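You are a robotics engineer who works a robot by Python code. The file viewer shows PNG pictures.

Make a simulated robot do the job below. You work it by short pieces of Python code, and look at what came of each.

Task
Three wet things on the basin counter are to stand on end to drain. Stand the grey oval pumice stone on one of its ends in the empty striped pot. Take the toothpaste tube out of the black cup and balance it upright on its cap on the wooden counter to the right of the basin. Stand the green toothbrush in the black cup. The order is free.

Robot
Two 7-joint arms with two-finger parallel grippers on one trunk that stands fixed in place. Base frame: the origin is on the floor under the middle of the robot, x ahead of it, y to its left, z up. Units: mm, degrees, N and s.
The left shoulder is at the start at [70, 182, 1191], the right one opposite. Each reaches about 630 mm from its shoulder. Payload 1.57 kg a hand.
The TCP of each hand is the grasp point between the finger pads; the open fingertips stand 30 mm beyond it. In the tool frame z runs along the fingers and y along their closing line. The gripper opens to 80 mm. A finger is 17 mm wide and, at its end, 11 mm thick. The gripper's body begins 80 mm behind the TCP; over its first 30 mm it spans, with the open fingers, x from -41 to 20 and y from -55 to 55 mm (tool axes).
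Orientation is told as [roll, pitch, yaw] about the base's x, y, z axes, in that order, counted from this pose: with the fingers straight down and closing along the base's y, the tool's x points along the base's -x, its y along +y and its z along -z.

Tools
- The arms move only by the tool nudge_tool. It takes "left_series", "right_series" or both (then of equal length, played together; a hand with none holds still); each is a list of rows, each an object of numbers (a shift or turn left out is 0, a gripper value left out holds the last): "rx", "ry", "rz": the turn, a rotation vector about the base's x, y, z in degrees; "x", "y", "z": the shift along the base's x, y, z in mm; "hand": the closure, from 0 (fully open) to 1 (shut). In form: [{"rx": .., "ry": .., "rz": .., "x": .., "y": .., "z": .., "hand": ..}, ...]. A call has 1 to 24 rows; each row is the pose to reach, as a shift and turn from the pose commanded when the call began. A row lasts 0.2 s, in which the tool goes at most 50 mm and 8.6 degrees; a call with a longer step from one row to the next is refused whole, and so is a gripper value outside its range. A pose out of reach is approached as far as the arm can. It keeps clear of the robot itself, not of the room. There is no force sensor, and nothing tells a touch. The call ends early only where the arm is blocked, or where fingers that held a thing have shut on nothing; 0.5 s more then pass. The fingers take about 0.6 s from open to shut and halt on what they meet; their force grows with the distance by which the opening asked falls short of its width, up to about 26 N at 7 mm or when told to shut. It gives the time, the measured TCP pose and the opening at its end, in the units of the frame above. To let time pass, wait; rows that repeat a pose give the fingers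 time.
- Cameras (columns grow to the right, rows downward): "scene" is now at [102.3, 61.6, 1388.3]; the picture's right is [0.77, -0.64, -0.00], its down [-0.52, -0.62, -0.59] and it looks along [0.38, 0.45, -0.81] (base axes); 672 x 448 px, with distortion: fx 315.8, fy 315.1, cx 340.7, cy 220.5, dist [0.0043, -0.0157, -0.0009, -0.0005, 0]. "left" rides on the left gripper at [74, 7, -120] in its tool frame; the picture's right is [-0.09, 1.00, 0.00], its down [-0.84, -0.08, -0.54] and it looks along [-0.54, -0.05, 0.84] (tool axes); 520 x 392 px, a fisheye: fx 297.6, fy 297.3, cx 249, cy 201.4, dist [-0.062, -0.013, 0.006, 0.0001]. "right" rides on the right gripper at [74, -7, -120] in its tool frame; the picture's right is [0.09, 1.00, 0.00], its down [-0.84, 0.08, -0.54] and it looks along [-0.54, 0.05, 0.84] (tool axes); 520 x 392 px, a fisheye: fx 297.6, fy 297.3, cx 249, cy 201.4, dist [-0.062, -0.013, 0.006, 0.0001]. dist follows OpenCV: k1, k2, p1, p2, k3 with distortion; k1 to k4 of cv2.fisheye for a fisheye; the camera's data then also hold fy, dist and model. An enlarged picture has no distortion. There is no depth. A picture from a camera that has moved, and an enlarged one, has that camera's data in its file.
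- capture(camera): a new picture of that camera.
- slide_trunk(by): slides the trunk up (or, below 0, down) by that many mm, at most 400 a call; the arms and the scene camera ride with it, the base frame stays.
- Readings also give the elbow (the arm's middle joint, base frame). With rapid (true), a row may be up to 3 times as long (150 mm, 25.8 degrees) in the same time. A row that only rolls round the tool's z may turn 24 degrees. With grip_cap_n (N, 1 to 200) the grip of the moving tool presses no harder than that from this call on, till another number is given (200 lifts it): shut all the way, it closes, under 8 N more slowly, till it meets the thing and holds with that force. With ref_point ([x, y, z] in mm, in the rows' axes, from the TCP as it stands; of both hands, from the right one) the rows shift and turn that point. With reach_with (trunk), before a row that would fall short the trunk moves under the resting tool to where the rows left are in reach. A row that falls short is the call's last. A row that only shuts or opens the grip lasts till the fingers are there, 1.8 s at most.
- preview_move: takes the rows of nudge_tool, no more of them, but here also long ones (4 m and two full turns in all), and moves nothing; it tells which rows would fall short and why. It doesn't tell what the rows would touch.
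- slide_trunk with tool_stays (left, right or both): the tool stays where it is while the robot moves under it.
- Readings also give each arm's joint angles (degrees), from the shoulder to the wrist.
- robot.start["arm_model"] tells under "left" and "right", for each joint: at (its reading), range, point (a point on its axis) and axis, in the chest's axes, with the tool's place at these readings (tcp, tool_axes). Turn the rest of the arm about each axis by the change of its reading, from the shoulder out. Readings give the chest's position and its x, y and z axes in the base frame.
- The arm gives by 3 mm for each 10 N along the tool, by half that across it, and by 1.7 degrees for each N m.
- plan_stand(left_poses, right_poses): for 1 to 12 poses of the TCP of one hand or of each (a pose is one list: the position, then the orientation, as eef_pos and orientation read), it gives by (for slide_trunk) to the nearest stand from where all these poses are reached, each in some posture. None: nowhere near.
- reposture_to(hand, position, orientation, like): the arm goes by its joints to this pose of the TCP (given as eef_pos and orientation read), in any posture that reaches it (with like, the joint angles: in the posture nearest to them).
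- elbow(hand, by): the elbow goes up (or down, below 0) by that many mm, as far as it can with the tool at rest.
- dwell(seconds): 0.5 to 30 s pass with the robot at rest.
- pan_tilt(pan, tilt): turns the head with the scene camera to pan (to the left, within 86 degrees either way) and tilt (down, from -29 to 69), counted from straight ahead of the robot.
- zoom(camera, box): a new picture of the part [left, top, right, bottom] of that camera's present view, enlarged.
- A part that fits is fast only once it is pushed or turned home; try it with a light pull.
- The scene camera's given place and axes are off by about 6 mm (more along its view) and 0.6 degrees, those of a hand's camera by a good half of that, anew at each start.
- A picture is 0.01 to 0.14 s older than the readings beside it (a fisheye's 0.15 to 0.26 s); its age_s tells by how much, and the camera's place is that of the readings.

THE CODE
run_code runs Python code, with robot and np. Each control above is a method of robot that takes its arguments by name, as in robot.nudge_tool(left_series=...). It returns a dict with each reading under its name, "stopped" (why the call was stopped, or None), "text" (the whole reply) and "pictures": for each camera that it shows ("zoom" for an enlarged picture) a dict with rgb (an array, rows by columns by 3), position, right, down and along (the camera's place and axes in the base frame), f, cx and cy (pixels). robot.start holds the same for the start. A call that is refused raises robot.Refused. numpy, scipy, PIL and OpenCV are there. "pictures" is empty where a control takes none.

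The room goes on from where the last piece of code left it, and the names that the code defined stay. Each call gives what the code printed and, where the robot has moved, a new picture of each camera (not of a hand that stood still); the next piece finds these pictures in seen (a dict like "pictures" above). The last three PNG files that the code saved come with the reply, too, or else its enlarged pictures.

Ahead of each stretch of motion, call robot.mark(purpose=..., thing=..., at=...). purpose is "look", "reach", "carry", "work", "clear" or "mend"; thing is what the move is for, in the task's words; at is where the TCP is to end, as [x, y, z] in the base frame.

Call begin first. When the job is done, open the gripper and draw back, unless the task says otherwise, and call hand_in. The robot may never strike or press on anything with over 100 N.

Request:
begin()

```text
The code runs in /workdir/runs/start0.
t: 0.0
left_eef_pos: [272.4, 364.4, 1052.5]
left_orientation: [0.0, 0.2, 0.1]
left_grip_width: 79.9
left_joint angles: [23.2, 103.8, -14.8, 109.4, 104.9, -94.0, 15.5]
left_elbow: [68.7, 395.9, 1243.8]
right_eef_pos: [368.9, 12.7, 1054.7]
right_orientation: [-0.1, 0.1, 0.0]
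right_grip_width: 80.2
right_joint angles: [97.0, 2.9, -79.9, 74.9, -85.9, 101.8, -107.0]
right_elbow: [283.7, -171.0, 1219.4]
trunk travel left (down, up): [-829.0, 111.0]
chest position: [2.7, 3.2, 1191.3]
chest axes: [[1.0, 0.0004, -0.0022], [-0.0004, 1.0, -0.002], [0.0022, 0.002, 1.0]]
head pan, tilt: [50.0, 53.9]
at 0 s; pictures: scene, right, left
```

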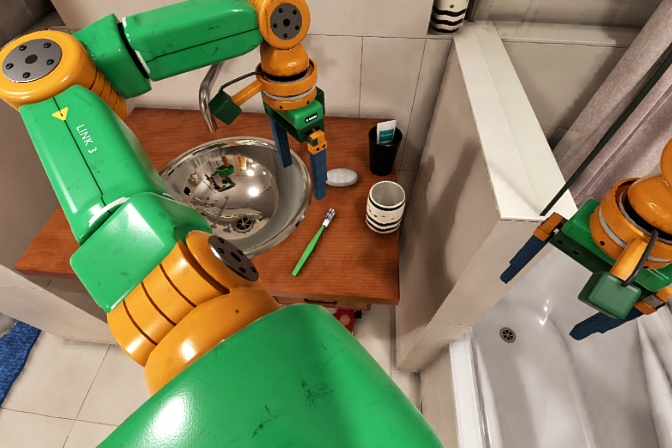

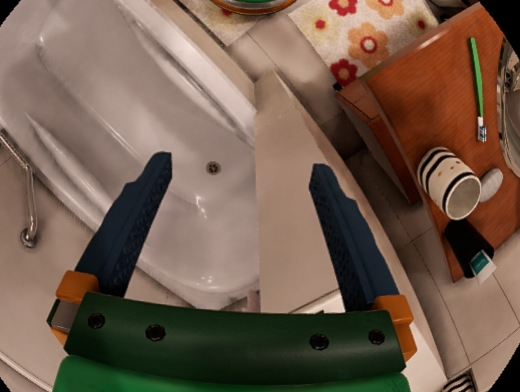

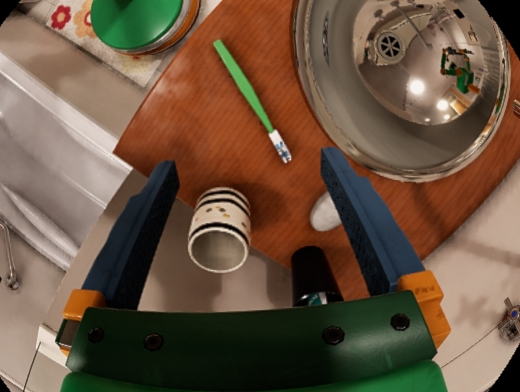

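```python
import numpy as np, cv2
from PIL import Image
S=robot.start
print(S.keys())
for k,v in S['pictures'].items():
    print(k,{a:(b if a!='rgb' else b.shape) for a,b in v.items()})
print(S['arm_model'])
z=robot.zoom(camera='scene',box=[270,100,450,300])
print({a:(b if a!='rgb' else b.shape) for a,b in z['pictures']['zoom'].items()})
```

```text
dict_keys(['stopped', 'text', 't', 'left_eef_pos', 'left_orientation', 'left_grip_width', 'left_joint angles', 'left_elbow', 'right_eef_pos', 'right_orientation', 'right_grip_width', 'right_joint angles', 'right_elbow', 'trunk travel left (down, up)', 'chest position', 'chest axes', 'head pan, tilt', 'pictures', 'arm_model'])
scene {'position': array([ 102.3,   61.6, 1388.3]), 'right': array([ 7.668e-01, -6.419e-01, -4.000e-04]), 'down': array([-0.5199, -0.6206, -0.587 ]), 'along': array([ 0.3765,  0.4503, -0.8096]), 'f': 315.8, 'cx': 340.7, 'cy': 220.5, 'fy': 315.1, 'dist': array([ 0.0043, -0.0157, -0.0009, -0.0005,  0.    ]), 'model': 'radial', 'age_s': 0.101, 'rgb': (448, 672, 3)}
right {'position': array([ 295.3,    4.9, 1175.6]), 'right': array([-0.0923,  0.9957, -0.0015]), 'down': array([0.8375, 0.0784, 0.5408]), 'along': array([ 0.5386,  0.0486, -0.8411]), 'f': 297.6, 'cx': 249.0, 'cy': 201.4, 'fy': 297.3, 'dist': array([-0.062 , -0.013 ,  0.006 ,  0.0001]), 'model': 'fisheye', 'age_s': 0.239, 'rgb': (392, 520, 3)}
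left {'position': array([ 199.1,  372. , 1172.3]), 'right': array([ 9.180e-02,  9.957e-01, -8.000e-04]), 'down': array([ 0.8368, -0.0768,  0.5422]), 'along': array([ 0.5397, -0.0505, -0.8403]), 'f': 297.6, 'cx': 249.0, 'cy': 201.4, 'fy': 297.3, 'dist': array([-0.062 , -0.013 ,  0.006 ,  0.0001]), 'model': 'fisheye', 'age_s': 0.226, 'rgb': (392, 520, 3)}
{'left': {'at': [23.17, 103.83, -14.79, 109.43, 104.92, -94.01, 15.46], 'range': [[-66.0, 170.0], [-23.0, 147.0], [-147.0, 147.0], [2.0, 144.0], [-164.0, 164.0], [-115.0, 115.0], [-172.0, 172.0]], 'point': [[67.4, 127.4, 0.2], [67.4, 179.7, 0.3], [61.2, 243.3, 14.8], [68.8, 393.0, 52.2], [136.1, 396.8, 62.7], [267.9, 360.4, 72.6], [268.1, 360.6, 17.6]], 'axis': [[0.0, -1.0, -0.002], [0.9184, -0.0008, 0.3956], [0.0946, -0.9706, -0.2215], [0.1369, 0.2331, -0.9628], [-0.9614, 0.2656, -0.0724], [-0.266, -0.964, -0.0038], [-0.0034, -0.003, 1.0]], 'slides': [False, False, False, False, False, False, False], 'tcp': [268.6, 361.0, -137.4], 'tool_axes': [[-1.0, -0.0006, -0.0034], [-0.0006, 1.0, 0.003], [0.0034, 0.003, -1.0]]}, 'right': {'at': [97.01, 2.93, -79.94, 74.91, -85.89, 101.77, -106.99], 'range': [[-66.0, 170.0], [-23.0, 147.0], [-147.0, 147.0], [2.0, 144.0], [-164.0, 164.0], [-115.0, 115.0], [-172.0, 172.0]], 'point': [[67.4, -132.2, -0.3], [67.4, -184.4, -0.4], [132.3, -187.8, 7.7], [284.4, -173.6, 30.7], [324.1, -120.1, 45.7], [363.2, 8.2, 74.2], [363.4, 8.3, 19.2]], 'axis': [[0.0, -1.0, -0.002], [0.1242, 0.002, -0.9923], [0.991, -0.0514, 0.1239], [-0.1312, -0.1765, 0.9755], [0.2852, 0.9357, 0.2076], [-0.9564, 0.292, -0.0023], [0.0033, 0.0029, -1.0]], 'slides': [False, False, False, False, False, False, False], 'tcp': [363.9, 8.8, -135.8], 'tool_axes': [[-1.0, -0.0002, -0.0033], [-0.0002, 1.0, 0.0029], [0.0033, 0.0029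, -1.0]]}}
{'position': array([ 102.3,   61.6, 1388.3]), 'right': array([ 7.668e-01, -6.419e-01, -4.000e-04]), 'down': array([-0.5199, -0.6206, -0.587 ]), 'along': array([ 0.3765,  0.4503, -0.8096]), 'f': 705.8, 'cx': 292.7, 'cy': 269.5, 'age_s': 0.101, 'rgb': (448, 672, 3)}
at 0 s; pictures: 002_zoom.png
```

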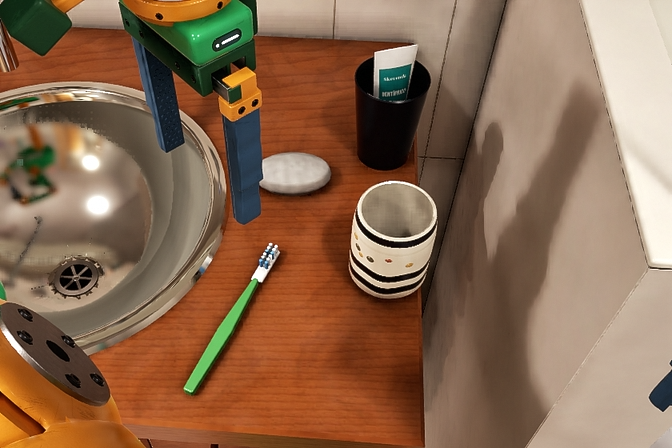

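```python
def K_(c): return np.array([[c['f'],0,c['cx']],[0,c.get('fy',c['f']),c['cy']],[0,0,1.]])
def Rm(c): return np.array([c['right'],c['down'],c['along']]).T
def ray(c,uv):
    p=np.array(uv,float).reshape(-1,1,2)
    m=c.get('model')
    if m=='fisheye': n=cv2.fisheye.undistortPoints(p,K_(c),np.array(c['dist'],float))
    elif m: n=cv2.undistortPoints(p,K_(c),np.array(c['dist'],float))
    else: n=cv2.undistortPoints(p,K_(c),None)
    n=n.reshape(-1,2); d=np.c_[n,np.ones(len(n))]@Rm(c).T
    d/=np.linalg.norm(d,axis=1)[:,None]
    return d[0] if np.ndim(uv)==1 else d
def proj(c,P):
    P=np.array(P,float); one=P.ndim==1
    q=(P.reshape(-1,3)-c['position'])@Rm(c)
    m=c.get('model')
    if m=='fisheye': uv,_=cv2.fisheye.projectPoints(q.reshape(-1,1,3),np.zeros(3),np.zeros(3),K_(c),np.array(c['dist'],float))
    else: uv,_=cv2.projectPoints(q.reshape(-1,1,3),np.zeros(3),np.zeros(3),K_(c),np.array(c['dist'],float) if m else None)
    uv=uv.reshape(-1,2)
    return uv[0] if one else uv
def onz(c,uv,z):
    d=ray(c,uv); p=np.array(c['position'])
    if d.ndim==1: return p+d*(z-p[2])/d[2]
    return p+d*((z-p[2])/d[:,2])[:,None]
def tri(*obs):
    A=np.zeros((3,3));b=np.zeros(3);L=[]
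    for c,uv in obs:
        d=ray(c,uv);M=np.eye(3)-np.outer(d,d);A+=M;b+=M@c['position'];L.append((M,np.array(c['position'])))
    x=np.linalg.solve(A,b)
    return x,[round(float(np.linalg.norm(M@(x-p))),1) for M,p in L]
np.set_printoptions(precision=1,suppress=True)
def zm(cam,box,name=None):
    c=robot.zoom(camera=cam,box=box)['pictures']['zoom']
    if name: Image.fromarray(c['rgb']).save(name)
    return c
P0=S['pictures']
zs_cup=zm('scene',[340,110,440,185],'a.png')
zs_pot=zm('scene',[310,160,422,240],'b.png')
zs_br=zm('scene',[260,200,372,282],'c.png')
```

```text
at 0 s; pictures: a.png, b.png, c.png
```

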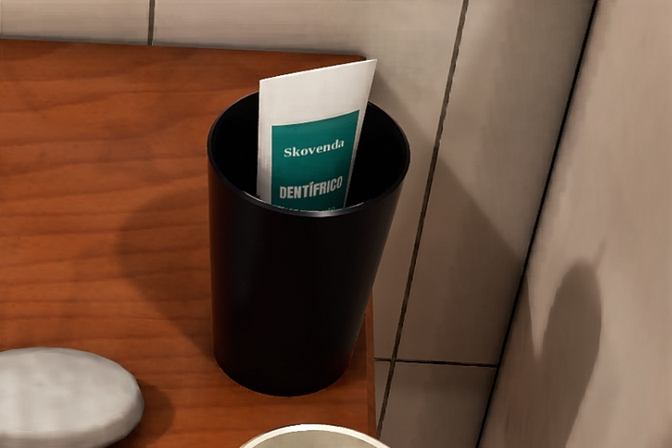

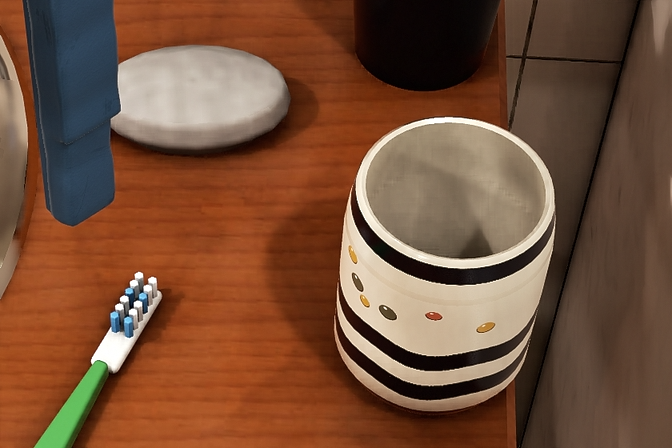

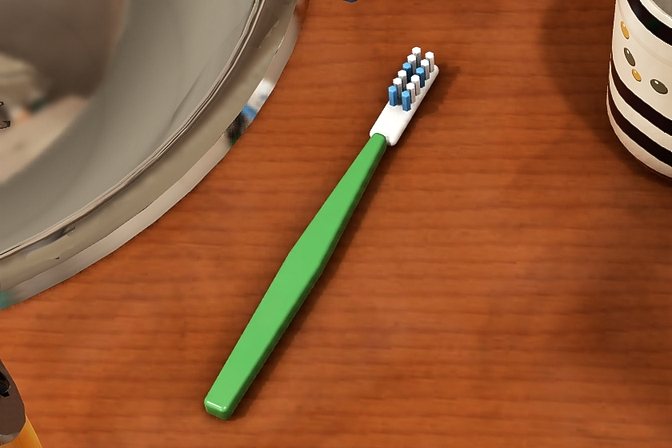

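```python
zl_br=zm('left',[180,25,340,175],'a.png')
zl_pot=zm('left',[170,170,370,320],'b.png')
zr_all=zm('right',[400,135,520,295],'c.png')
```

```text
at 0 s; pictures: a.png, b.png, c.png
```

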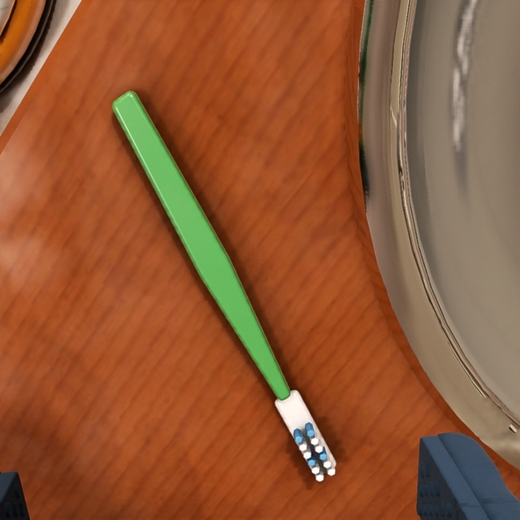

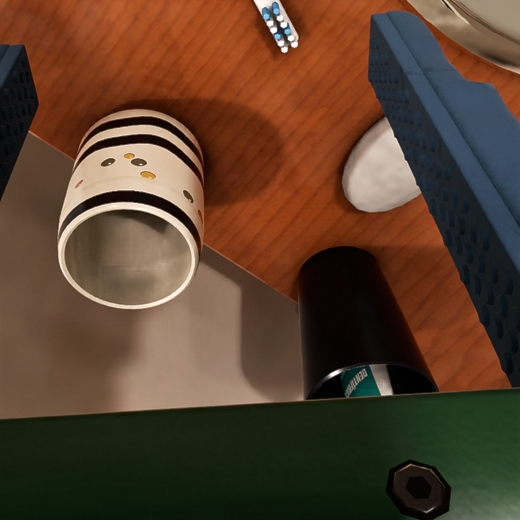

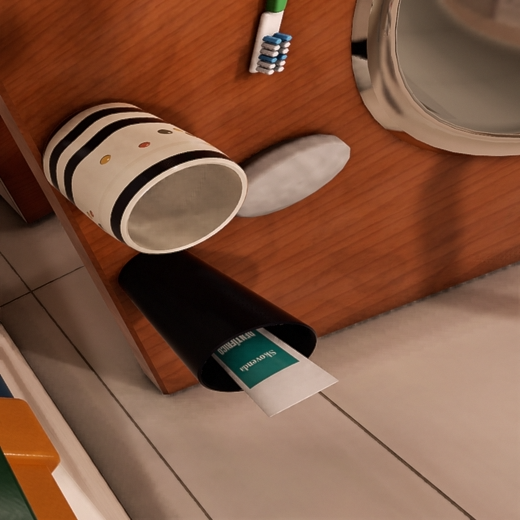

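```python
print('brush end',tri((zs_br,(217,406)),(zl_br,(124,99))))
print('brush neck',tri((zs_br,(379,136)),(zl_br,(284,396)),(zr_all,(274,11))))
print('crimpL',tri((zs_cup,(260,80)),(zr_all,(339,381))))
print('crimpR',tri((zs_cup,(377,60)),(zr_all,(270,417))))
print('pot red',tri((zs_pot,(434,316)),(zl_pot,(79,184)),(zr_all,(145,145))))
print('counter back corner',tri((zs_cup,(365,55)),(zr_all,(164,394))))
zs_cor=zm('scene',[340,255,452,330],'a.png')
zl_cor=zm('left',[80,110,180,200],'b.png')
zr_cor=zm('right',[320,20,500,150],'c.png')
```

```text
brush end (array([206.8, 333.7, 825.8]), [3.7, 3.7])
brush neck (array([327.8, 389.8, 817.3]), [4.5, 1.6, 3.1])
crimpL (array([536.4, 455.9, 950.2]), [1.1, 1.1])
crimpR (array([578.7, 437. , 949.7]), [1.0, 1.0])
pot red (array([404.7, 290.6, 885.8]), [3.6, 1.2, 2.6])
counter back corner (array([739.4, 572.2, 799. ]), [2.2, 2.2])
at 0 s; pictures: a.png, b.png, c.png
```

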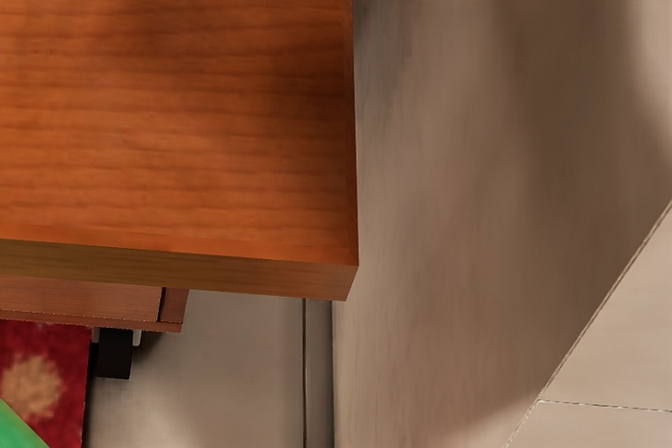

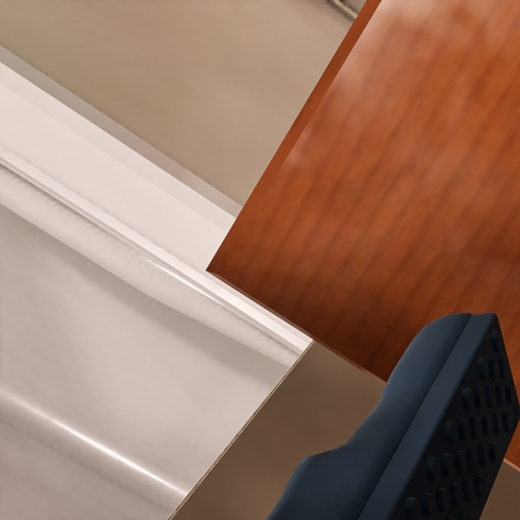

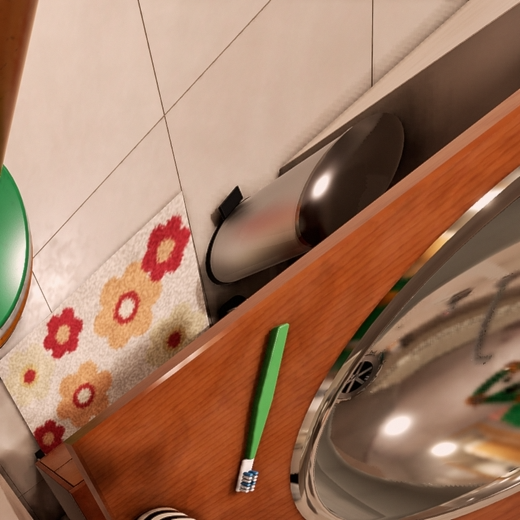

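```python
zr_br=zm('right',[425,30,520,150],'a.png')
zr_c2=zm('right',[320,60,390,130],'b.png')
zr_pot=zm('right',[412,138,508,228],'c.png')
```

```text
at 0 s; pictures: a.png, b.png, c.png
```

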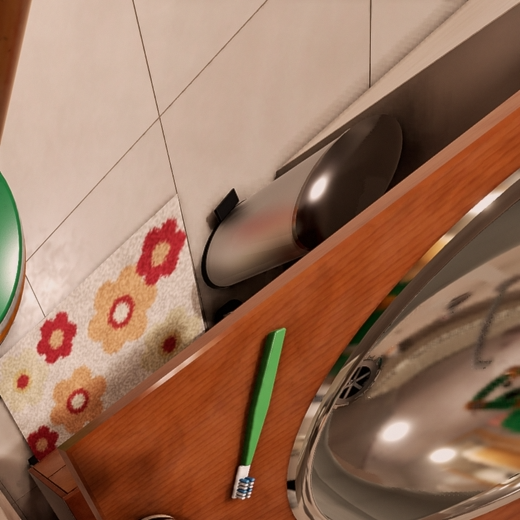

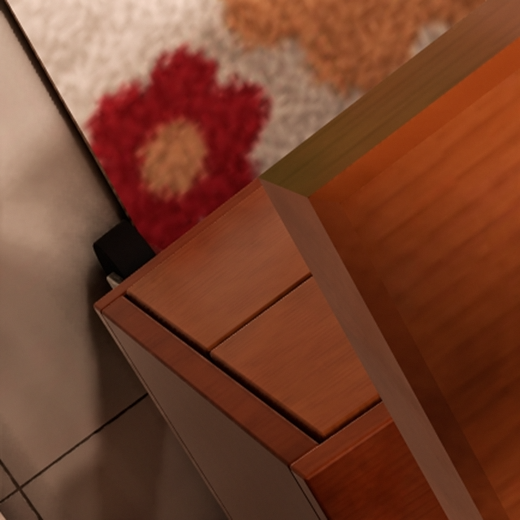

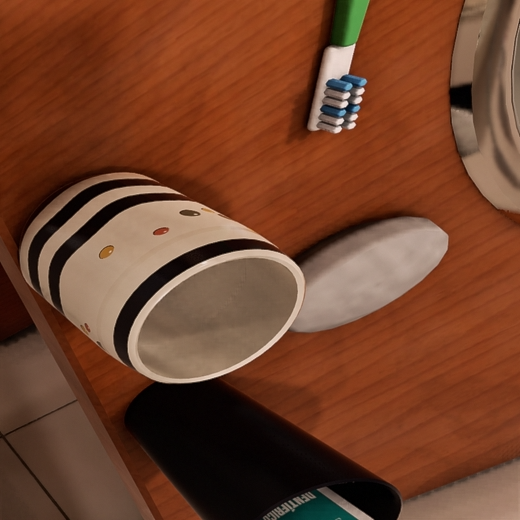

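```python
zs_f=zm('scene',[240,110,380,205],'a.png')
zl_f1=zm('left',[120,140,200,220],'b.png')
zl_f2=zm('left',[300,135,380,215],'c.png')
from scipy.spatial.transform import Rotation as Rot
R0=np.diag([-1.,1,-1])
def Rtool(o): return Rot.from_euler('xyz',o,degrees=True).as_matrix()@R0
def ori(R): return Rot.from_matrix(R@R0.T).as_euler('xyz',degrees=True)
Rl=Rtool(S['left_orientation']);pl=np.array(S['left_eef_pos'])
for sy in(-1,1):
  for sx in (-1,1):
    P=pl+Rl@np.array([8.5*sx,40*sy,30]); print(sx,sy,proj(zs_f,P),proj(zl_f1 if sy<0 else zl_f2,P))
```

```text
-1 -1 [382.6 393.6] [413.6 304.5]
1 -1 [340.6 419.5] [375.6 154.5]
-1 1 [241.7 260.1] [104.6 272. ]
1 1 [200.8 282.5] [110.7 116.3]
at 0 s; pictures: a.png, b.png, c.png
```

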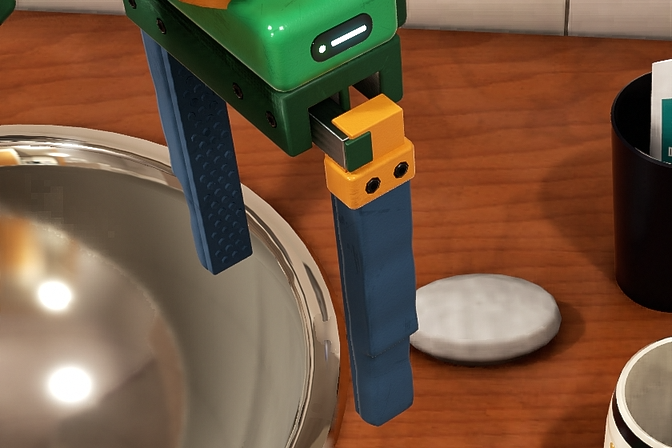

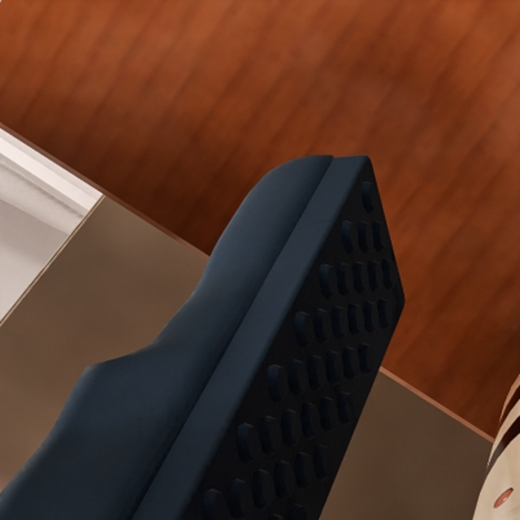

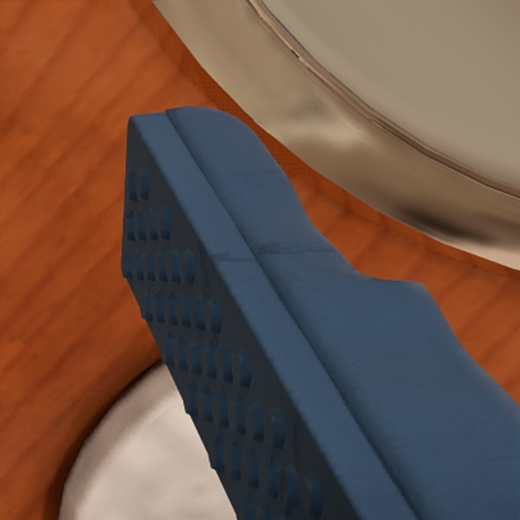

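```python
zr_f1=zm('right',[120,135,200,215],'a.png')
zr_f2=zm('right',[285,145,365,225],'b.png')
zs_rf=zm('scene',[485,235,650,350],'c.png')
Rr=Rtool(S['right_orientation']);pr=np.array(S['right_eef_pos'])
for sy in(-1,1):
  for sx in (-1,1):
    P=pr+Rr@np.array([8.5*sx,41*sy,30]); print(sx,sy,proj(zs_rf,P),proj(zr_f1 if sy<0 else zr_f2,P))
```

```text
-1 -1 [365.  368.1] [400.1 272.7]
1 -1 [337. 406.] [393.7 117.2]
-1 1 [120.2 173.9] [200.1 273.3]
1 1 [ 90.8 204.9] [239.6 118.4]
at 0 s; pictures: a.png, b.png, c.png
```

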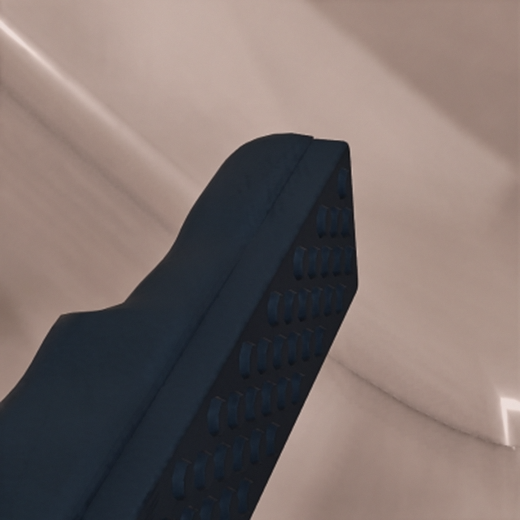

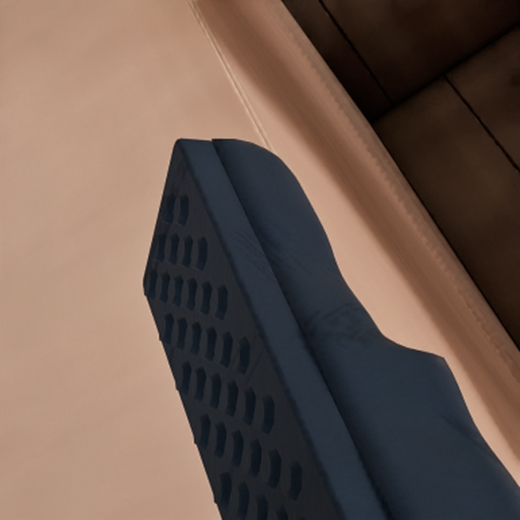

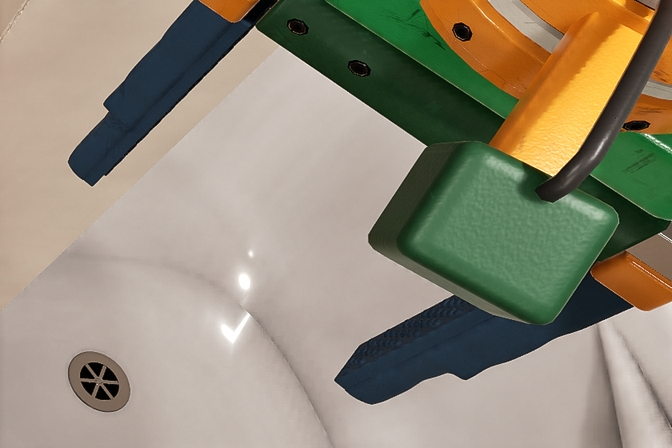

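```python
from scipy.optimize import least_squares
zr_dr=zm('right',[180,135,246,201],'a.png')
zs_sd=zm('scene',[190,185,302,260],'b.png')
zl_sd=zm('left',[350,10,430,90],'c.png')
```

```text
at 0 s; pictures: a.png, b.png, c.png
```

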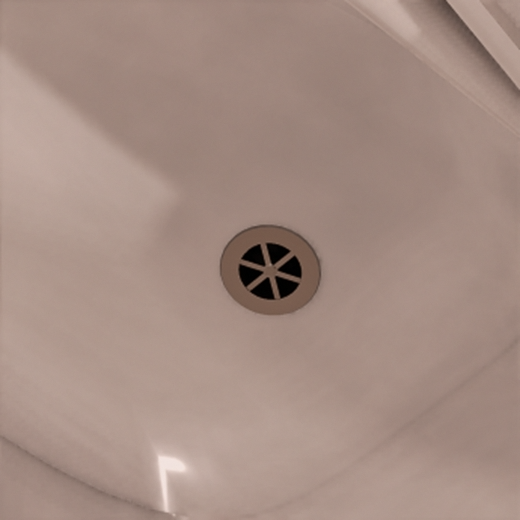

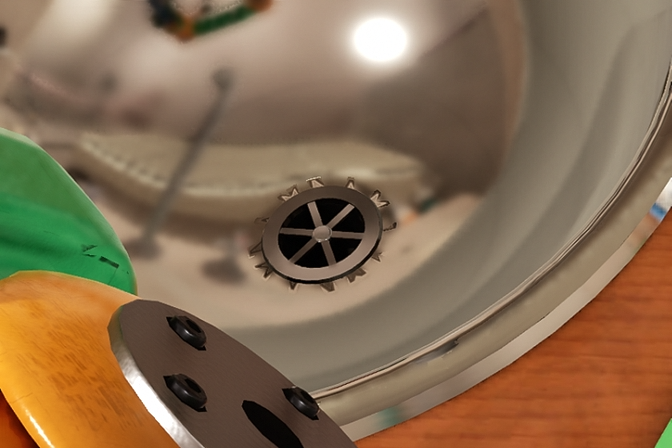

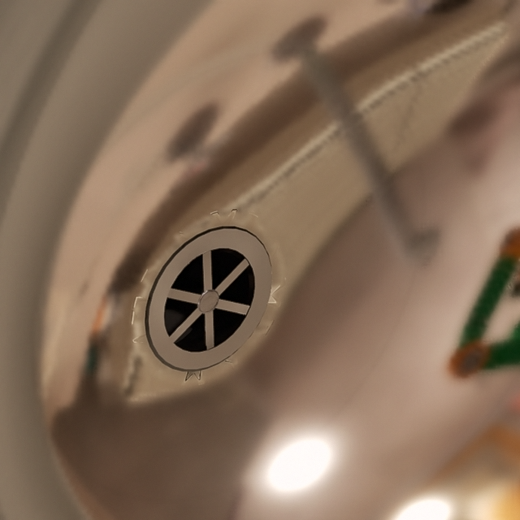

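```python
# corrections are in the mount frame (tool frame for hands, base for scene while head is still)
def corr(c,e,Rmount):
    d=dict(c); dR=Rot.from_rotvec(Rmount@np.radians(e[3:6])).as_matrix()
    d['position']=np.array(c['position'])+Rmount@e[:3]
    for k in('right','down','along'): d[k]=dR@np.array(c[k])
    return d
I3=np.eye(3)
M0={'s':I3,'l':Rl,'r':Rr}
feat={
'bend':[('s',zs_br,(216,408)),('l',zl_br,(124,99)),('r',zr_br,(280,330))],
'neck':[('s',zs_br,(379,135)),('l',zl_br,(284,397)),('r',zr_pot,(345,45))],
'crL':[('s',zs_cup,(260,80)),('r',zr_all,(339,381))],
'crR':[('s',zs_cup,(377,60)),('r',zr_all,(270,417))],
'red':[('s',zs_pot,(434,316)),('l',zl_f1,(504,497)),('r',zr_pot,(161,231))],
'yel':[('s',zs_pot,(486,327)),('r',zr_pot,(107,252))],
'grn':[('s',zs_pot,(388,312)),('l',zl_pot,(109,162)),('r',zr_pot,(189,213))],
'yel2':[('s',zs_pot,(353,254)),('l',zl_pot,(148,175))],
'bcor':[('s',zs_cup,(365,55)),('r',zr_all,(165,394))],
'fcor':[('s',zs_cor,(358,265)),('l',zl_cor,(206,270)),('r',zr_c2,(307,196))],
'fcorb':[('s',zs_cor,(346,301)),('r',zr_c2,(260,178))],
'shdr':[('s',zs_rf,(99,381)),('r',zr_dr,(270,270))],
'sdr':[('s',zs_sd,(322,233)),('l',zl_sd,(209,301))],
'tuft':[('s',zs_br,(416,49)),('l',zl_br,(331,472))],
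'tuft2':[('s',zs_br,(429,54)),('l',zl_br,(319,478))],
}
def tl(p,R,v): return p+R@np.array(v,float)
known=[('l',zl_f1,(405,301),tl(pl,Rl,(-8.5,-41,30))),('l',zl_f1,(369,155),tl(pl,Rl,(8.5,-41,30))),
('l',zl_f2,(122,274),tl(pl,Rl,(-8.5,41,30))),('l',zl_f2,(130,116),tl(pl,Rl,(8.5,41,30))),
('r',zr_f1,(357,290),tl(pr,Rr,(-8.5,-41,30))),('r',zr_f1,(349,141),tl(pr,Rr,(8.5,-41,30))),
('r',zr_f2,(143,289),tl(pr,Rr,(-8.5,41,30))),('r',zr_f2,(177,139),tl(pr,Rr,(8.5,41,30))),
('s',zs_f,(214,275),tl(pl,Rl,(8.5,41,30))),('s',zs_f,(252,254),tl(pl,Rl,(-8.5,41,30))),
('s',zs_rf,(92,186),tl(pr,Rr,(8.5,41,30))),('s',zs_rf,(334,380),tl(pr,Rr,(8.5,-41,30))),('s',zs_rf,(361,345),tl(pr,Rr,(-8.5,-41,30)))]
names=list(feat)
def perp(c,uv,X):
    d=ray(c,uv); v=X-c['position']; return v-d*(d@v)
def res(x):
    E={'s':x[:6],'l':x[6:12],'r':x[12:18]}; r=[]
    r+=list(E['s'][:3]/5)+list(E['s'][3:]/.45)
    for k in'lr': r+=list(E[k][:3]/2.5)+list(E[k][3:]/.3)
    for i,n in enumerate(names):
        X=x[18+3*i:21+3*i]
        for k,c,uv in feat[n]:
            r+=list(perp(corr(c,E[k],M0[k]),uv,X)/(np.linalg.norm(X-c['position'])*0.0013))
    for k,c,uv,X in known: r+=list(perp(corr(c,E[k],M0[k]),uv,X)/(0.5 if k!='s' else 1))
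    return np.array(r)
x0=np.r_[np.zeros(18),np.concatenate([tri(*[(c,uv) for k,c,uv in feat[n]])[0] for n in names])]
sol=least_squares(res,x0); x=sol.x
E={'s':x[:6],'l':x[6:12],'r':x[12:18]}
np.set_printoptions(precision=2,suppress=True)
print(E,sol.cost)
for n in names: print(n,tri(*[(corr(c,E[k],M0[k]),uv) for k,c,uv in feat[n]]))
for k,c,uv,X in known: print(k,perp(corr(c,E[k],M0[k]),uv,X))
```

```text
{'s': array([-6.47, -3.74,  3.6 ,  0.17,  0.19, -0.16]), 'l': array([-0.98, -0.89,  0.47, -0.06,  0.25, -0.15]), 'r': array([ 3.56,  4.64, -1.3 , -0.14, -0.11,  0.13])} 9.251782561324884
bend (array([202.92, 333.73, 823.49]), [0.7, 0.4, 0.4])
neck (array([323.55, 388.94, 823.72]), [0.8, 0.4, 0.5])
crL (array([526.99, 449.01, 957.95]), [0.3, 0.3])
crR (array([567.25, 428.88, 958.53]), [0.1, 0.1])
red (array([400.29, 291.09, 888.67]), [0.0, 0.2, 0.1])
yel (array([415.7 , 279.07, 880.94]), [0.0, 0.0])
grn (array([393.54, 306.68, 880.78]), [0.1, 0.1, 0.2])
yel2 (array([394.77, 327.68, 893.43]), [0.0, 0.0])
bcor (array([721.11, 558.37, 814.54]), [0.6, 0.6])
fcor (array([329.59, 164.05, 813.24]), [0.4, 0.1, 0.3])
fcorb (array([329.77, 164.06, 783.1 ]), [0.3, 0.3])
shdr (array([832.38, -84.67, 112.08]), [0.6, 0.6])
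sdr (array([213.3 , 619.31, 679.79]), [0.2, 0.2])
tuft (array([357.89, 408.12, 833.64]), [0.1, 0.1])
tuft2 (array([360.23, 402.46, 833.96]), [0.0, 0.0])
l [0.43 0.12 0.2 ]
l [-0.06 -0.03 -0.02]
l [-0.13 -0.03 -0.08]
l [-0.03 -0.09 -0.03]
r [0.11 0.03 0.06]
r [-0.13 -0.09 -0.04]
r [-0.04  0.05 -0.01]
r [-0.17  0.16 -0.03]
s [-0.54  0.27  0.01]
s [0.22 0.1  0.2 ]
s [-0.2  -0.07 -0.14]
s [-0.28 -0.28 -0.14]
s [ 0.19 -0.04  0.15]
at 0 s; pictures: none, as the robot has not moved
```

```python
cs=lambda c:corr(c,E['s'],I3)
cl0=lambda c:corr(c,E['l'],Rl)
cr0=lambda c:corr(c,E['r'],Rr)
ZC=814
def fitcirc(obs,x0):
    def f(x):
        r=[]
        for c,pts in obs:
            P=onz(c,pts,x[2]); r+=list(np.hypot(P[:,0]-x[0],P[:,1]-x[1])-x[3])
        return r
    s=least_squares(f,x0); return s.x,np.abs(s.fun).max()
print('pot outer',fitcirc([(cs(zs_pot),[(356,188),(447,117),(555,200),(460,268),(385,136),(520,138)]),(cl0(zl_pot),[(58,250),(135,308),(198,255),(125,203)]),(cr0(zr_pot),[(128,345),(185,383),(305,283),(255,249)])],[430,310,910,35]))
print('pot inner',fitcirc([(cs(zs_pot),[(365,185),(449,123),(546,200),(462,259)]),(cl0(zl_pot),[(64,252),(135,304),(192,256),(126,209)]),(cr0(zr_pot),[(137,345),(186,378),(298,285),(255,257)])],[430,310,910,35]))
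print('cup outer',fitcirc([(cs(zs_cup),[(207,147),(410,158),(310,217),(258,92),(372,101),(235,192),(385,196)]),(cr0(zr_all),[(198,374),(222,391),(316,338),(283,320),(307,358),(240,333)])],[540,430,930,40]))
print('cup base',onz(cs(zs_cup),[(214,355),(240,386),(285,396),(330,384),(350,360)],ZC))
print('pot base',onz(cs(zs_pot),[(345,365),(380,402),(430,415),(480,404)],ZC))
# superellipsoid-free: ellipsoid fit of stone
st_obs=[(cs(zs_f),[(412,305),(435,283),(483,273),(530,282),(555,300),(562,320),(548,345),(520,357),(482,363),(440,357),(413,343)]),
(cr0(zr_pot),[(303,265),(345,234),(400,216),(432,219),(448,237),(446,253),(420,281),(385,304),(345,323),(310,332)]),
(cl0(zl_pot),[(384,118),(360,139),(345,165),(343,185),(352,205),(372,212),(400,206),(421,195)])]
def ell(x):
    Rz=Rot.from_euler('z',x[6],degrees=True).as_matrix(); r=[]
    for c,pts in st_obs:
        d=ray(c,pts)@Rz/x[3:6]; p=(c['position']-x[:3])@Rz/x[3:6]
        d/=np.linalg.norm(d,axis=1)[:,None]
        q=p-d*(d@p)[:,None]; n=np.linalg.norm(q,axis=1)
        r+=list((n-1)/np.linalg.norm(q/n[:,None]/x[3:6],axis=1))
    r.append((x[2]-x[5]-ZC)*1)
    return r
s=least_squares(ell,[420,450,826,38,25,12,-45]);print('stone',s.x,s.fun)
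zw=zm('scene',[400,10,660,240],'a.png')
zs_st=zm('scene',[312,158,372,198],'b.png')
zr_st=zm('right',[465,160,515,210],'c.png')
```

```text
pot outer (array([430.26, 314.19, 914.1 ,  35.27]), np.float64(0.3975312402146187))
pot inner (array([430.09, 314.29, 914.73,  31.96]), np.float64(0.394569908225737))
cup outer (array([547.4 , 439.27, 921.84,  38.64]), np.float64(1.1184621311868526))
cup base [[524.02 456.11 814.  ]
 [519.82 435.58 814.  ]
 [530.24 419.09 814.  ]
 [549.65 411.76 814.  ]
 [566.27 416.26 814.  ]]
pot base [[401.08 331.22 814.  ]
 [399.44 309.27 814.  ]
 [410.14 292.16 814.  ]
 [428.79 283.16 814.  ]]
stone [438.8  468.7  832.36  41.69  26.11  17.67 -35.73] [-2.6   0.23  0.43 -0.42 -0.76  0.39  1.94  0.93  0.55 -0.15 -0.38 -2.44
 -0.18  0.77  0.65  0.96  1.37 -0.01 -1.02 -0.82 -0.31 -1.   -0.21  0.06
 -0.59 -0.34  0.07  0.69  1.78  0.68]
at 0 s; pictures: a.png, b.png, c.png
```

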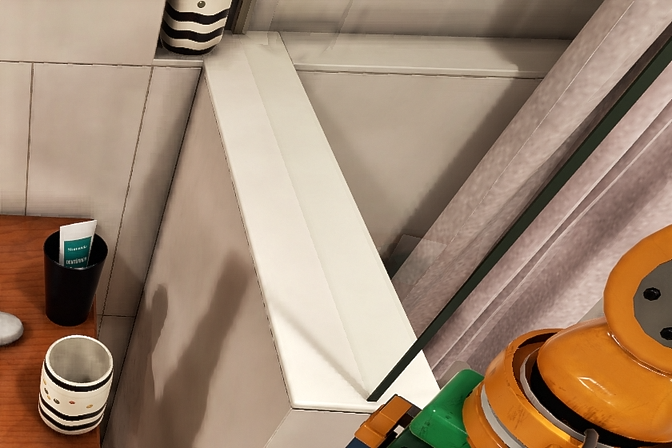

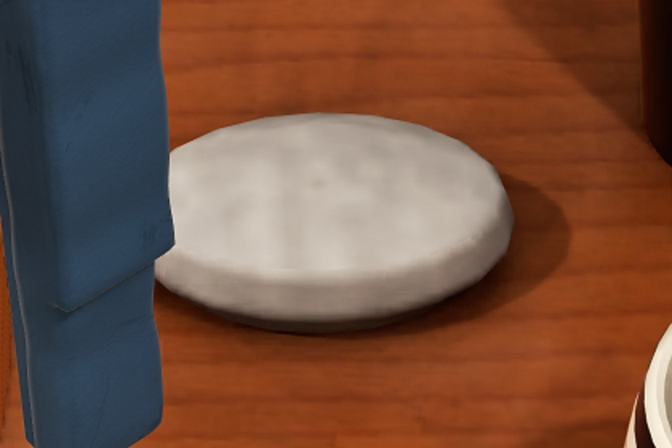

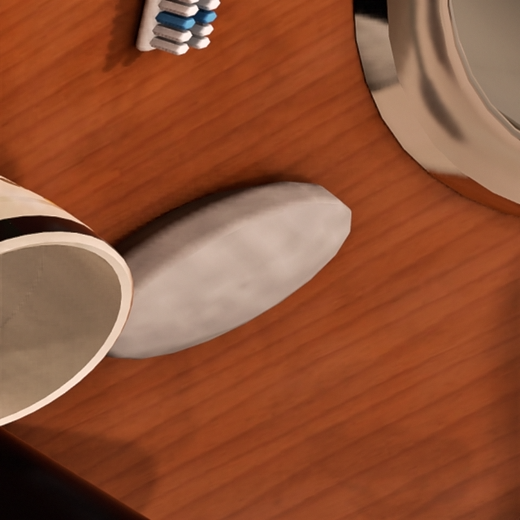

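```python
C0=np.array([329.6,164.05,0]);ang=np.arctan2(558.4-164.05,721.1-329.6);U=np.array([np.cos(ang),np.sin(ang),0]);V=np.array([-U[1],U[0],0])
def uvz(P): P=np.array(P)-C0; return np.stack([P@U,P@V,P[...,2]],-1)
zw2=zm('scene',[380,190,600,400],'a.png')
zrw=zm('right',[220,50,440,330],'b.png')
zft=zm('scene',[140,50,320,200],'c.png')
```

```text
at 0 s; pictures: a.png, b.png, c.png
```

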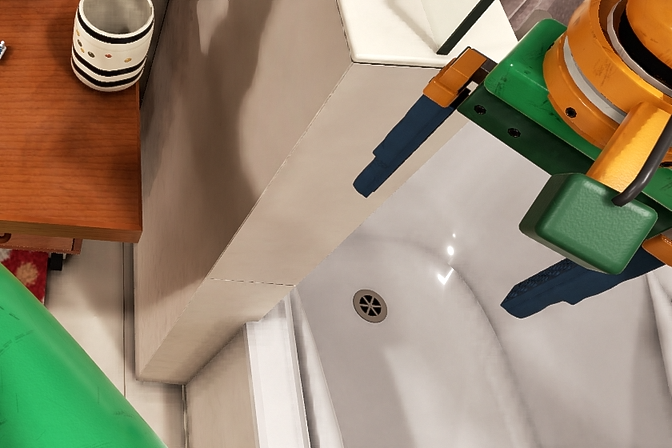

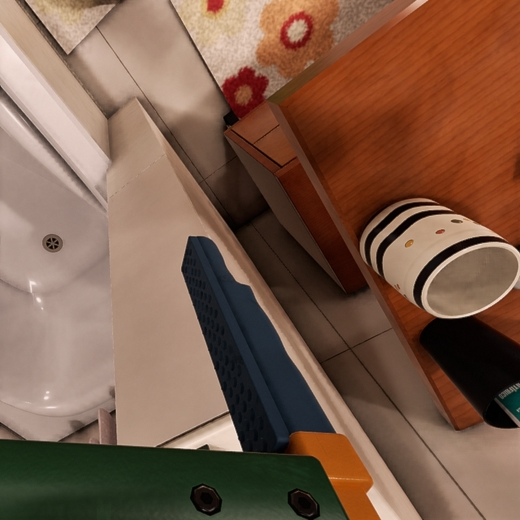

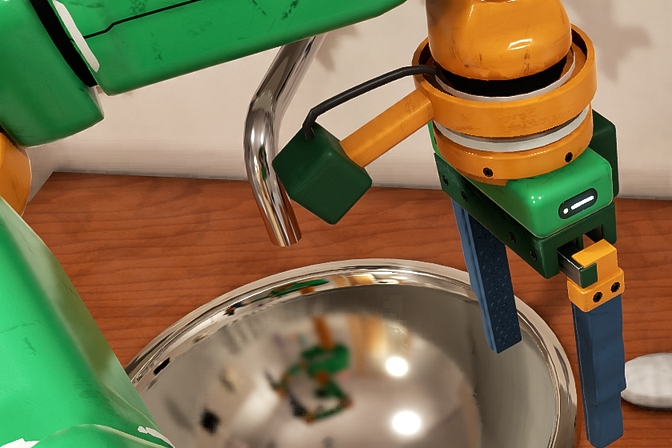

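```python
np.set_printoptions(precision=1,suppress=True)
wb,e_=tri((cs(zw2),(137,379)),(cr0(zrw),(136,97)));print('wall foot',wb,e_,uvz(wb))
wb2,e_=tri((cs(zw2),(295,286)),(cr0(zrw),(107,201)));print('wall seam right',wb2,e_,uvz(wb2))
wb3,e_=tri((cs(zw2),(206,279)),(cr0(zrw),(165,155)));print('wall seam left',wb3,e_,uvz(wb3))
for z in (1050,1080,1100,1120,1150): 
    a=onz(cs(zw2),(353,62),z);print(z,a,uvz(a),'glass',uvz(onz(cs(zw2),(441,54),z)),'back',uvz(onz(cs(zw),(203,66),z)))
rim=onz(cl0(P0['left']),[(291,20),(298,80),(325,130),(380,172),(430,183),(480,165),(510,125)],ZC);print(rim,uvz(rim))
print('drain',uvz([213.3,619.3,680]))
# tap is on the basin's centre line
for uv in [(288,243),(258,120),(300,45)]:
    c=cs(zft);d=ray(c,uv);t=(403-(c['position']-C0)@V)/(d@V);p=c['position']+t*d;print('tap',p,uvz(p))
for n,p in dict(pot=[430.2,314.2,914],cup=[547.4,439.3,922],stone=[438.8,468.7,830],bend=[203,333.7,823]).items(): print(n,uvz(p))
# stone: elliptical puck with chamfers
from scipy.spatial import ConvexHull
def stone_pts(a,b,h,k,m=0.3):
    t=np.linspace(0,2*np.pi,72,endpoint=False);L=[]
    for s,z in((k,-1),(1,-m),(1,m),(k,1)): L.append(np.c_[a*s*np.cos(t),b*s*np.sin(t),np.full(72,z*h)])
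    return np.vstack(L)
def sil(c,P,pts):
    uv=proj(c,P);H=ConvexHull(uv);eq=H.equations
    return (np.array(pts)@eq[:,:2].T+eq[:,2]).max(1)*np.linalg.norm(P.mean(0)-c['position'])/c['f']
st2=[(cs(zs_st),[(172,150),(215,129),(270,117),(315,113),(370,116),(420,127),(465,146),(497,170),(513,215),(508,250),(490,274),(440,305),(380,325),(320,331),(260,327),(205,311),(158,283)]),
(cr0(zr_st),[(120,243),(160,217),(210,196),(255,185),(290,182),(322,186),(350,208),(351,230),(332,258),(300,287),(260,316),(215,339),(175,353),(140,358),(112,355)]),st_obs[2]]
def f(x):
    P=stone_pts(*x[3:7],m=x[7])@Rot.from_euler('z',x[2],degrees=True).as_matrix().T+[x[0],x[1],ZC+x[5]]
    return np.r_[np.concatenate([sil(c,P,p) for c,p in st2]),(x[7]-.2)*2]
s=least_squares(f,[439,469,-38,41,25,12,.88,.2]);np.set_printoptions(precision=2);print(s.x,s.fun);stx=s.x
```

```text
wall foot [424.9 114.3  34.8] [2.7, 2.7] [  31.8 -102.7   34.8]
wall seam right [509.9  39.7 588.3] [0.7, 0.7] [  38.8 -215.6  588.3]
wall seam left [428.8 113.6 603.4] [1.3, 1.3] [  34.1 -106.   603.4]
1050 [ 417.7  112.2 1050. ] [  25.2  -99.1 1050. ] glass [  36.1 -156.5 1050. ] back [ 541.5 -101.1 1050. ]
1080 [ 389.4  107.4 1080. ] [   1.9  -82.4 1080. ] glass [  11.9 -134.8 1080. ] back [ 472.9  -84.3 1080. ]
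1100 [ 370.6  104.2 1100. ] [ -13.6  -71.3 1100. ] glass [  -4.3 -120.3 1100. ] back [ 427.2  -73.  1100. ]
1120 [ 351.8  101.  1120. ] [ -29.1  -60.1 1120. ] glass [ -20.4 -105.8 1120. ] back [ 381.5  -61.8 1120. ]
1150 [ 323.5   96.3 1150. ] [ -52.4  -43.4 1150. ] glass [ -44.7  -84.1 1150. ] back [ 312.9  -44.9 1150. ]
[[181.9 421.8 814. ]
 [259.6 425.1 814. ]
 [327.3 458.2 814. ]
 [394.1 545.1 814. ]
 [418.6 645.3 814. ]
 [387.9 764.7 814. ]
 [304.9 841.2 814. ]] [[ 78.9 286.4 814. ]
 [135.9 233.6 814. ]
 [207.2 208.9 814. ]
 [315.8 222.7 814. ]
 [404.2 275.9 814. ]
 [467.4 381.8 814. ]
 [463.2 494.7 814. ]]
drain [241.1 403.3 680. ]
tap [238.6 644.4 967. ] [276.7 403.  967. ]
tap [ 254.3  660.2 1047.5] [ 299.1  403.  1047.5]
tap [ 317.9  724.3 1049.5] [ 389.4  403.  1049.5]
pot [177.4  34.4 914. ]
cup [348.8  39.4 922. ]
stone [293.1 137.1 830. ]
bend [ 31.2 209.4 823. ]
[440.47 472.54 -39.65  43.44  24.14  13.26   0.83   0.34] [-0.43 -0.45 -0.44 -0.27 -0.29 -0.44 -0.03  0.11 -0.83 -0.8  -0.11 -0.27
  0.19  0.33  0.35 -0.05 -0.21 -0.97 -0.25 -0.81 -0.1  -0.78  0.42  0.68
  0.46 -1.38 -1.02  0.42  0.68  0.58  0.37 -1.56 -0.43  1.29  1.4   0.56
  0.13  1.16  0.87  1.59  0.29]
at 0 s; pictures: none, as the robot has not moved
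```

```python
def Rht(h,t,roll=0):
    # heading h, tilt t from straight down toward the heading, camera on the near/under side
    return (Rot.from_euler('z',h,degrees=True)*Rot.from_euler('x',roll,degrees=True)*Rot.from_euler('y',-t,degrees=True)).as_matrix()@R0
def hv(h): return np.array([np.cos(np.radians(h)),np.sin(np.radians(h)),0.])
Z=np.array([0,0,1.])
def pose(p,R): return [float(a) for a in list(p)+list(ori(R))]
SC=np.array([440.5,472.5,ZC+13.2])
for h in(-22,-24,-26,-28,-30):
  for t in (65,72):
    R=Rht(h,t); tip=SC-12*hv(h)-11*hv(h+90); p=tip-30*R[:,2]; w=p-210*R[:,2]
    r=robot.plan_stand(left_poses=[pose(p,R)])
    print(h,t,p,w,round(np.hypot(w[0]-70,w[1]-183)),r['text'][:150])
zl_tap=zm('left',[470,70,520,140],'a.png')
im=zft['rgb'].copy();c=cs(zft)
for v in [(74,7,-120),(0,0,-80),(0,0,-110),(0,0,-140),(0,0,-170),(20,55,-80),(20,-55,-80),(-41,-55,-80),(-41,55,-80),(100,7,-140),(90,7,-110)]:
    q=proj(c,tl(pl,Rl,v));cv2.circle(im,(int(q[0]),int(q[1])),3,(255,0,255),-1)
Image.fromarray(im).save('b.png');print(zft['f'])
```

```text
-22 65 [400.04 476.98 839.88] [223.58 548.28 928.63] 396 by: -300.0
-22 72 [398.8  477.48 836.47] [213.62 552.3  901.36] 396 by: -300.0
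-24 65 [400.22 478.39 839.88] [226.35 555.8  928.63] 404 by: None
-24 72 [399.   478.94 836.47] [216.54 560.17 901.36] 405 by: None
-26 65 [400.45 479.79 839.88] [229.39 563.23 928.63] 412 by: None
-26 72 [399.25 480.38 836.47] [219.74 567.93 901.36] 413 by: None
-28 65 [400.73 481.19 839.88] [232.69 570.54 928.63] 420 by: None
-28 72 [399.55 481.82 836.47] [223.2  575.58 901.36] 421 by: None
-30 65 [401.06 482.57 839.88] [236.24 577.73 928.63] 428 by: None
-30 72 [399.9  483.24 836.47] [226.93 583.1  901.36] 430 by: None
938.3
at 0 s; pictures: scene, a.png, b.png
```

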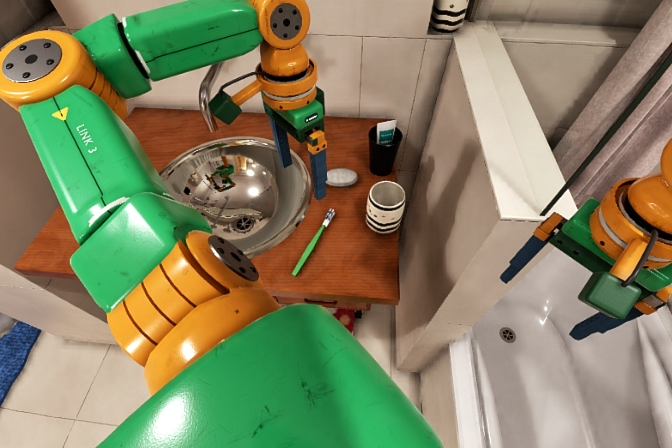

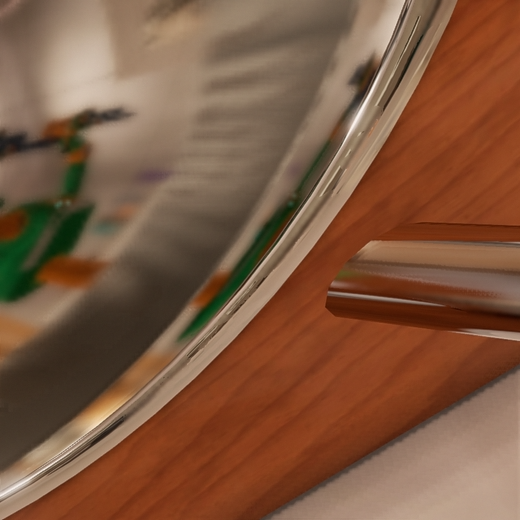

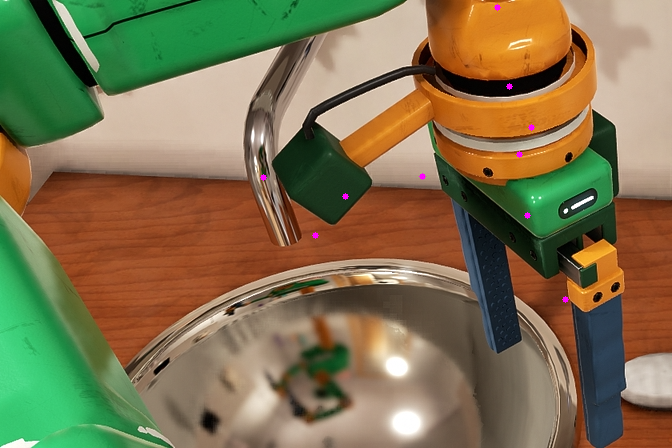

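```python
tp,e_=tri((cs(zft),(288,238)),(cl0(zl_tap),(353,277)));print('tap tip',tp,e_,uvz(tp))
def row(p0,Ra,p,R,hand=None):
    rv=Rot.from_matrix(R@Ra.T).as_rotvec(degrees=True);d=np.array(p)-p0
    r=dict(x=float(d[0]),y=float(d[1]),z=float(d[2]),rx=float(rv[0]),ry=float(rv[1]),rz=float(rv[2]))
    if hand is not None: r['hand']=float(hand)
    return r
for h in(-22,-24,-26,-27,-28):
    t=68;R=Rht(h,t); tip=SC-12*hv(h)-11*hv(h+90); p=tip-30*R[:,2]+250*Z
    r=robot.preview_move(left_series=[row(pl,Rl,p,R)]);print(h,r['text'])
print(r.keys())
AM=S['arm_model']['left']
def fk(q,chest=np.array(S['chest position']),ax=np.array(S['chest axes']).T):
    T=np.eye(4);pts=[]
    for i in range(7):
        a=np.array(AM['axis'][i]);a/=np.linalg.norm(a);p=np.array(AM['point'][i])
        pts.append(T[:3,:3]@p+T[:3,3])
        R=Rot.from_rotvec(a*np.radians(q[i]-AM['at'][i])).as_matrix();M=np.eye(4);M[:3,:3]=R;M[:3,3]=p-R@p;T=T@M
    p=T[:3,:3]@np.array(AM['tcp'])+T[:3,3];R=T[:3,:3]@np.array(AM['tool_axes']).T
    return chest+ax@p,ax@R,np.array(pts)@ax.T+chest
for j4 in(2,10,20,30,40,50,60):
    q=np.array(AM['at']);q[3]=j4;_,_,P=fk(q);print(j4,np.linalg.norm(P[5]-P[1]))
```

```text
tap tip [235.28 624.26 983.94] [0.9, 0.9] [260.14 391.17 983.94]
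-22 every row is in reach
-24 every row is in reach
-26 every row is in reach
-27 every row is in reach
-28 every row is in reach
dict_keys(['stopped', 'text', 'every row is in reach', 'pictures'])
2 420.6450369276088
10 422.23217613839853
20 421.3279501012097
30 417.2222612515068
40 409.9465024954614
50 399.55632692536267
60 386.13125107547
at 0 s; pictures: scene
```

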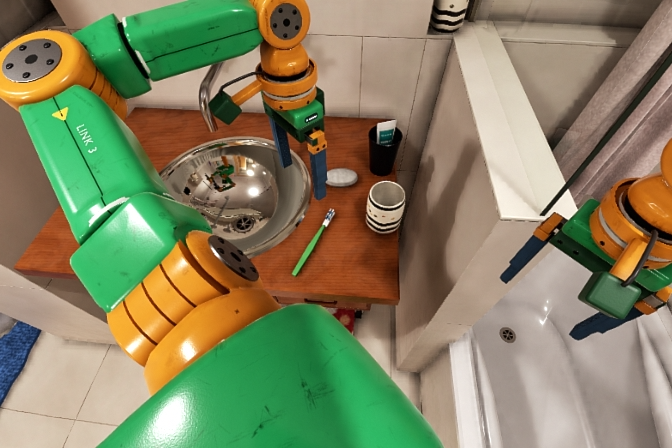

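```python
from scipy.interpolate import PchipInterpolator
from scipy.spatial.transform import Slerp
ST={'r':S}
def cur():
    r=ST['r'];return np.array(r['left_eef_pos']),Rtool(r['left_orientation'])
def show(r):
    ST['r']=r
    print('stopped:',r['stopped'],'t',r['t'],'pos',r['left_eef_pos'],'ori',r['left_orientation'],'w',r['left_grip_width'],'\n q',r['left_joint angles'],'elbow',r['left_elbow'],'chest',r['chest position'])
def path(wps,vmm=38,vdeg=7.6,nmin=2,start=None,n=None):
    p0,Ra=start or cur()
    Ps=[p0]+[np.array(w[0],float) for w in wps];Rs=[Ra]+[w[1] for w in wps]
    L=[0]
    for i in range(1,len(Ps)):
        slow=wps[i-1][2] if len(wps[i-1])>2 else 1
        L.append(L[-1]+slow*max(np.linalg.norm(Ps[i]-Ps[i-1])/vmm,np.degrees(Rot.from_matrix(Rs[i]@Rs[i-1].T).magnitude())/vdeg,1e-3))
    fp=PchipInterpolator(L,np.array(Ps));fr=Slerp(L,Rot.from_matrix(Rs))
    N=n or max(nmin,int(np.ceil(L[-1]+1)))
    while True:
        w=np.ones(N);w[0]=.5;w[-1]=.4
        if N>5:w[1]=.9;w[-2]=.8
        s=np.minimum(np.cumsum(w)/w.sum()*L[-1],L[-1])
        P=fp(s);R=fr(s).as_matrix()
        dP=np.linalg.norm(np.diff(np.vstack([p0,P]),axis=0),axis=1).max()
        RR=[Ra]+list(R);dR=max(np.degrees(Rot.from_matrix(RR[i+1]@RR[i].T).magnitude()) for i in range(N))
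        if dP<49 and dR<8.5:break
        N+=1
    return P,R
def rows_of(P,R,hand=None):
    p0,Ra=cur();N=len(P)
    H=[None]*N if hand is None else (np.interp(np.linspace(0,1,N),np.linspace(0,1,len(hand)),hand) if np.ndim(hand) else [hand]*N)
    return [row(p0,Ra,P[i],R[i],H[i]) for i in range(N)]
def go(wps,hand=None,cap=None,dry=False,**k):
    P,R=path(wps,**k);rows=rows_of(P,R,hand)
    pv=robot.preview_move(left_series=rows)['text'];print(len(rows),'rows;',pv)
    if dry or 'every row is in reach' not in pv: return None
    r=robot.nudge_tool(left_series=rows,**({'grip_cap_n':cap} if cap else {}));show(r);return r
def cl(c): return corr(c,E['l'],cur()[1])
def fl(p): return [float(a) for a in p]
hS=-26;tS=68
RS=Rht(hS,tS);tipS=SC-12*hv(hS)-10*hv(hS+90);pS=tipS-30*RS[:,2]
pre=pS-50*hv(hS+90)-15*hv(hS)+55*Z
robot.mark(purpose='reach',thing='grey oval pumice stone',at=fl(pS))
go([(pre+240*Z,Rht(-22,52))])
```

```text
9 rows; every row is in reach
stopped: None t 2.9 pos [363.5, 441.3, 1134.1] ori [-0.3, -52.1, -22.0] w 79.9 
 q [63.8, 105.6, -53.9, 77.7, 133.7, -66.6, -51.7] elbow [38.7, 396.6, 1218.6] chest [2.5, 3.6, 1191.3]
at 3 s; pictures: scene, left
```

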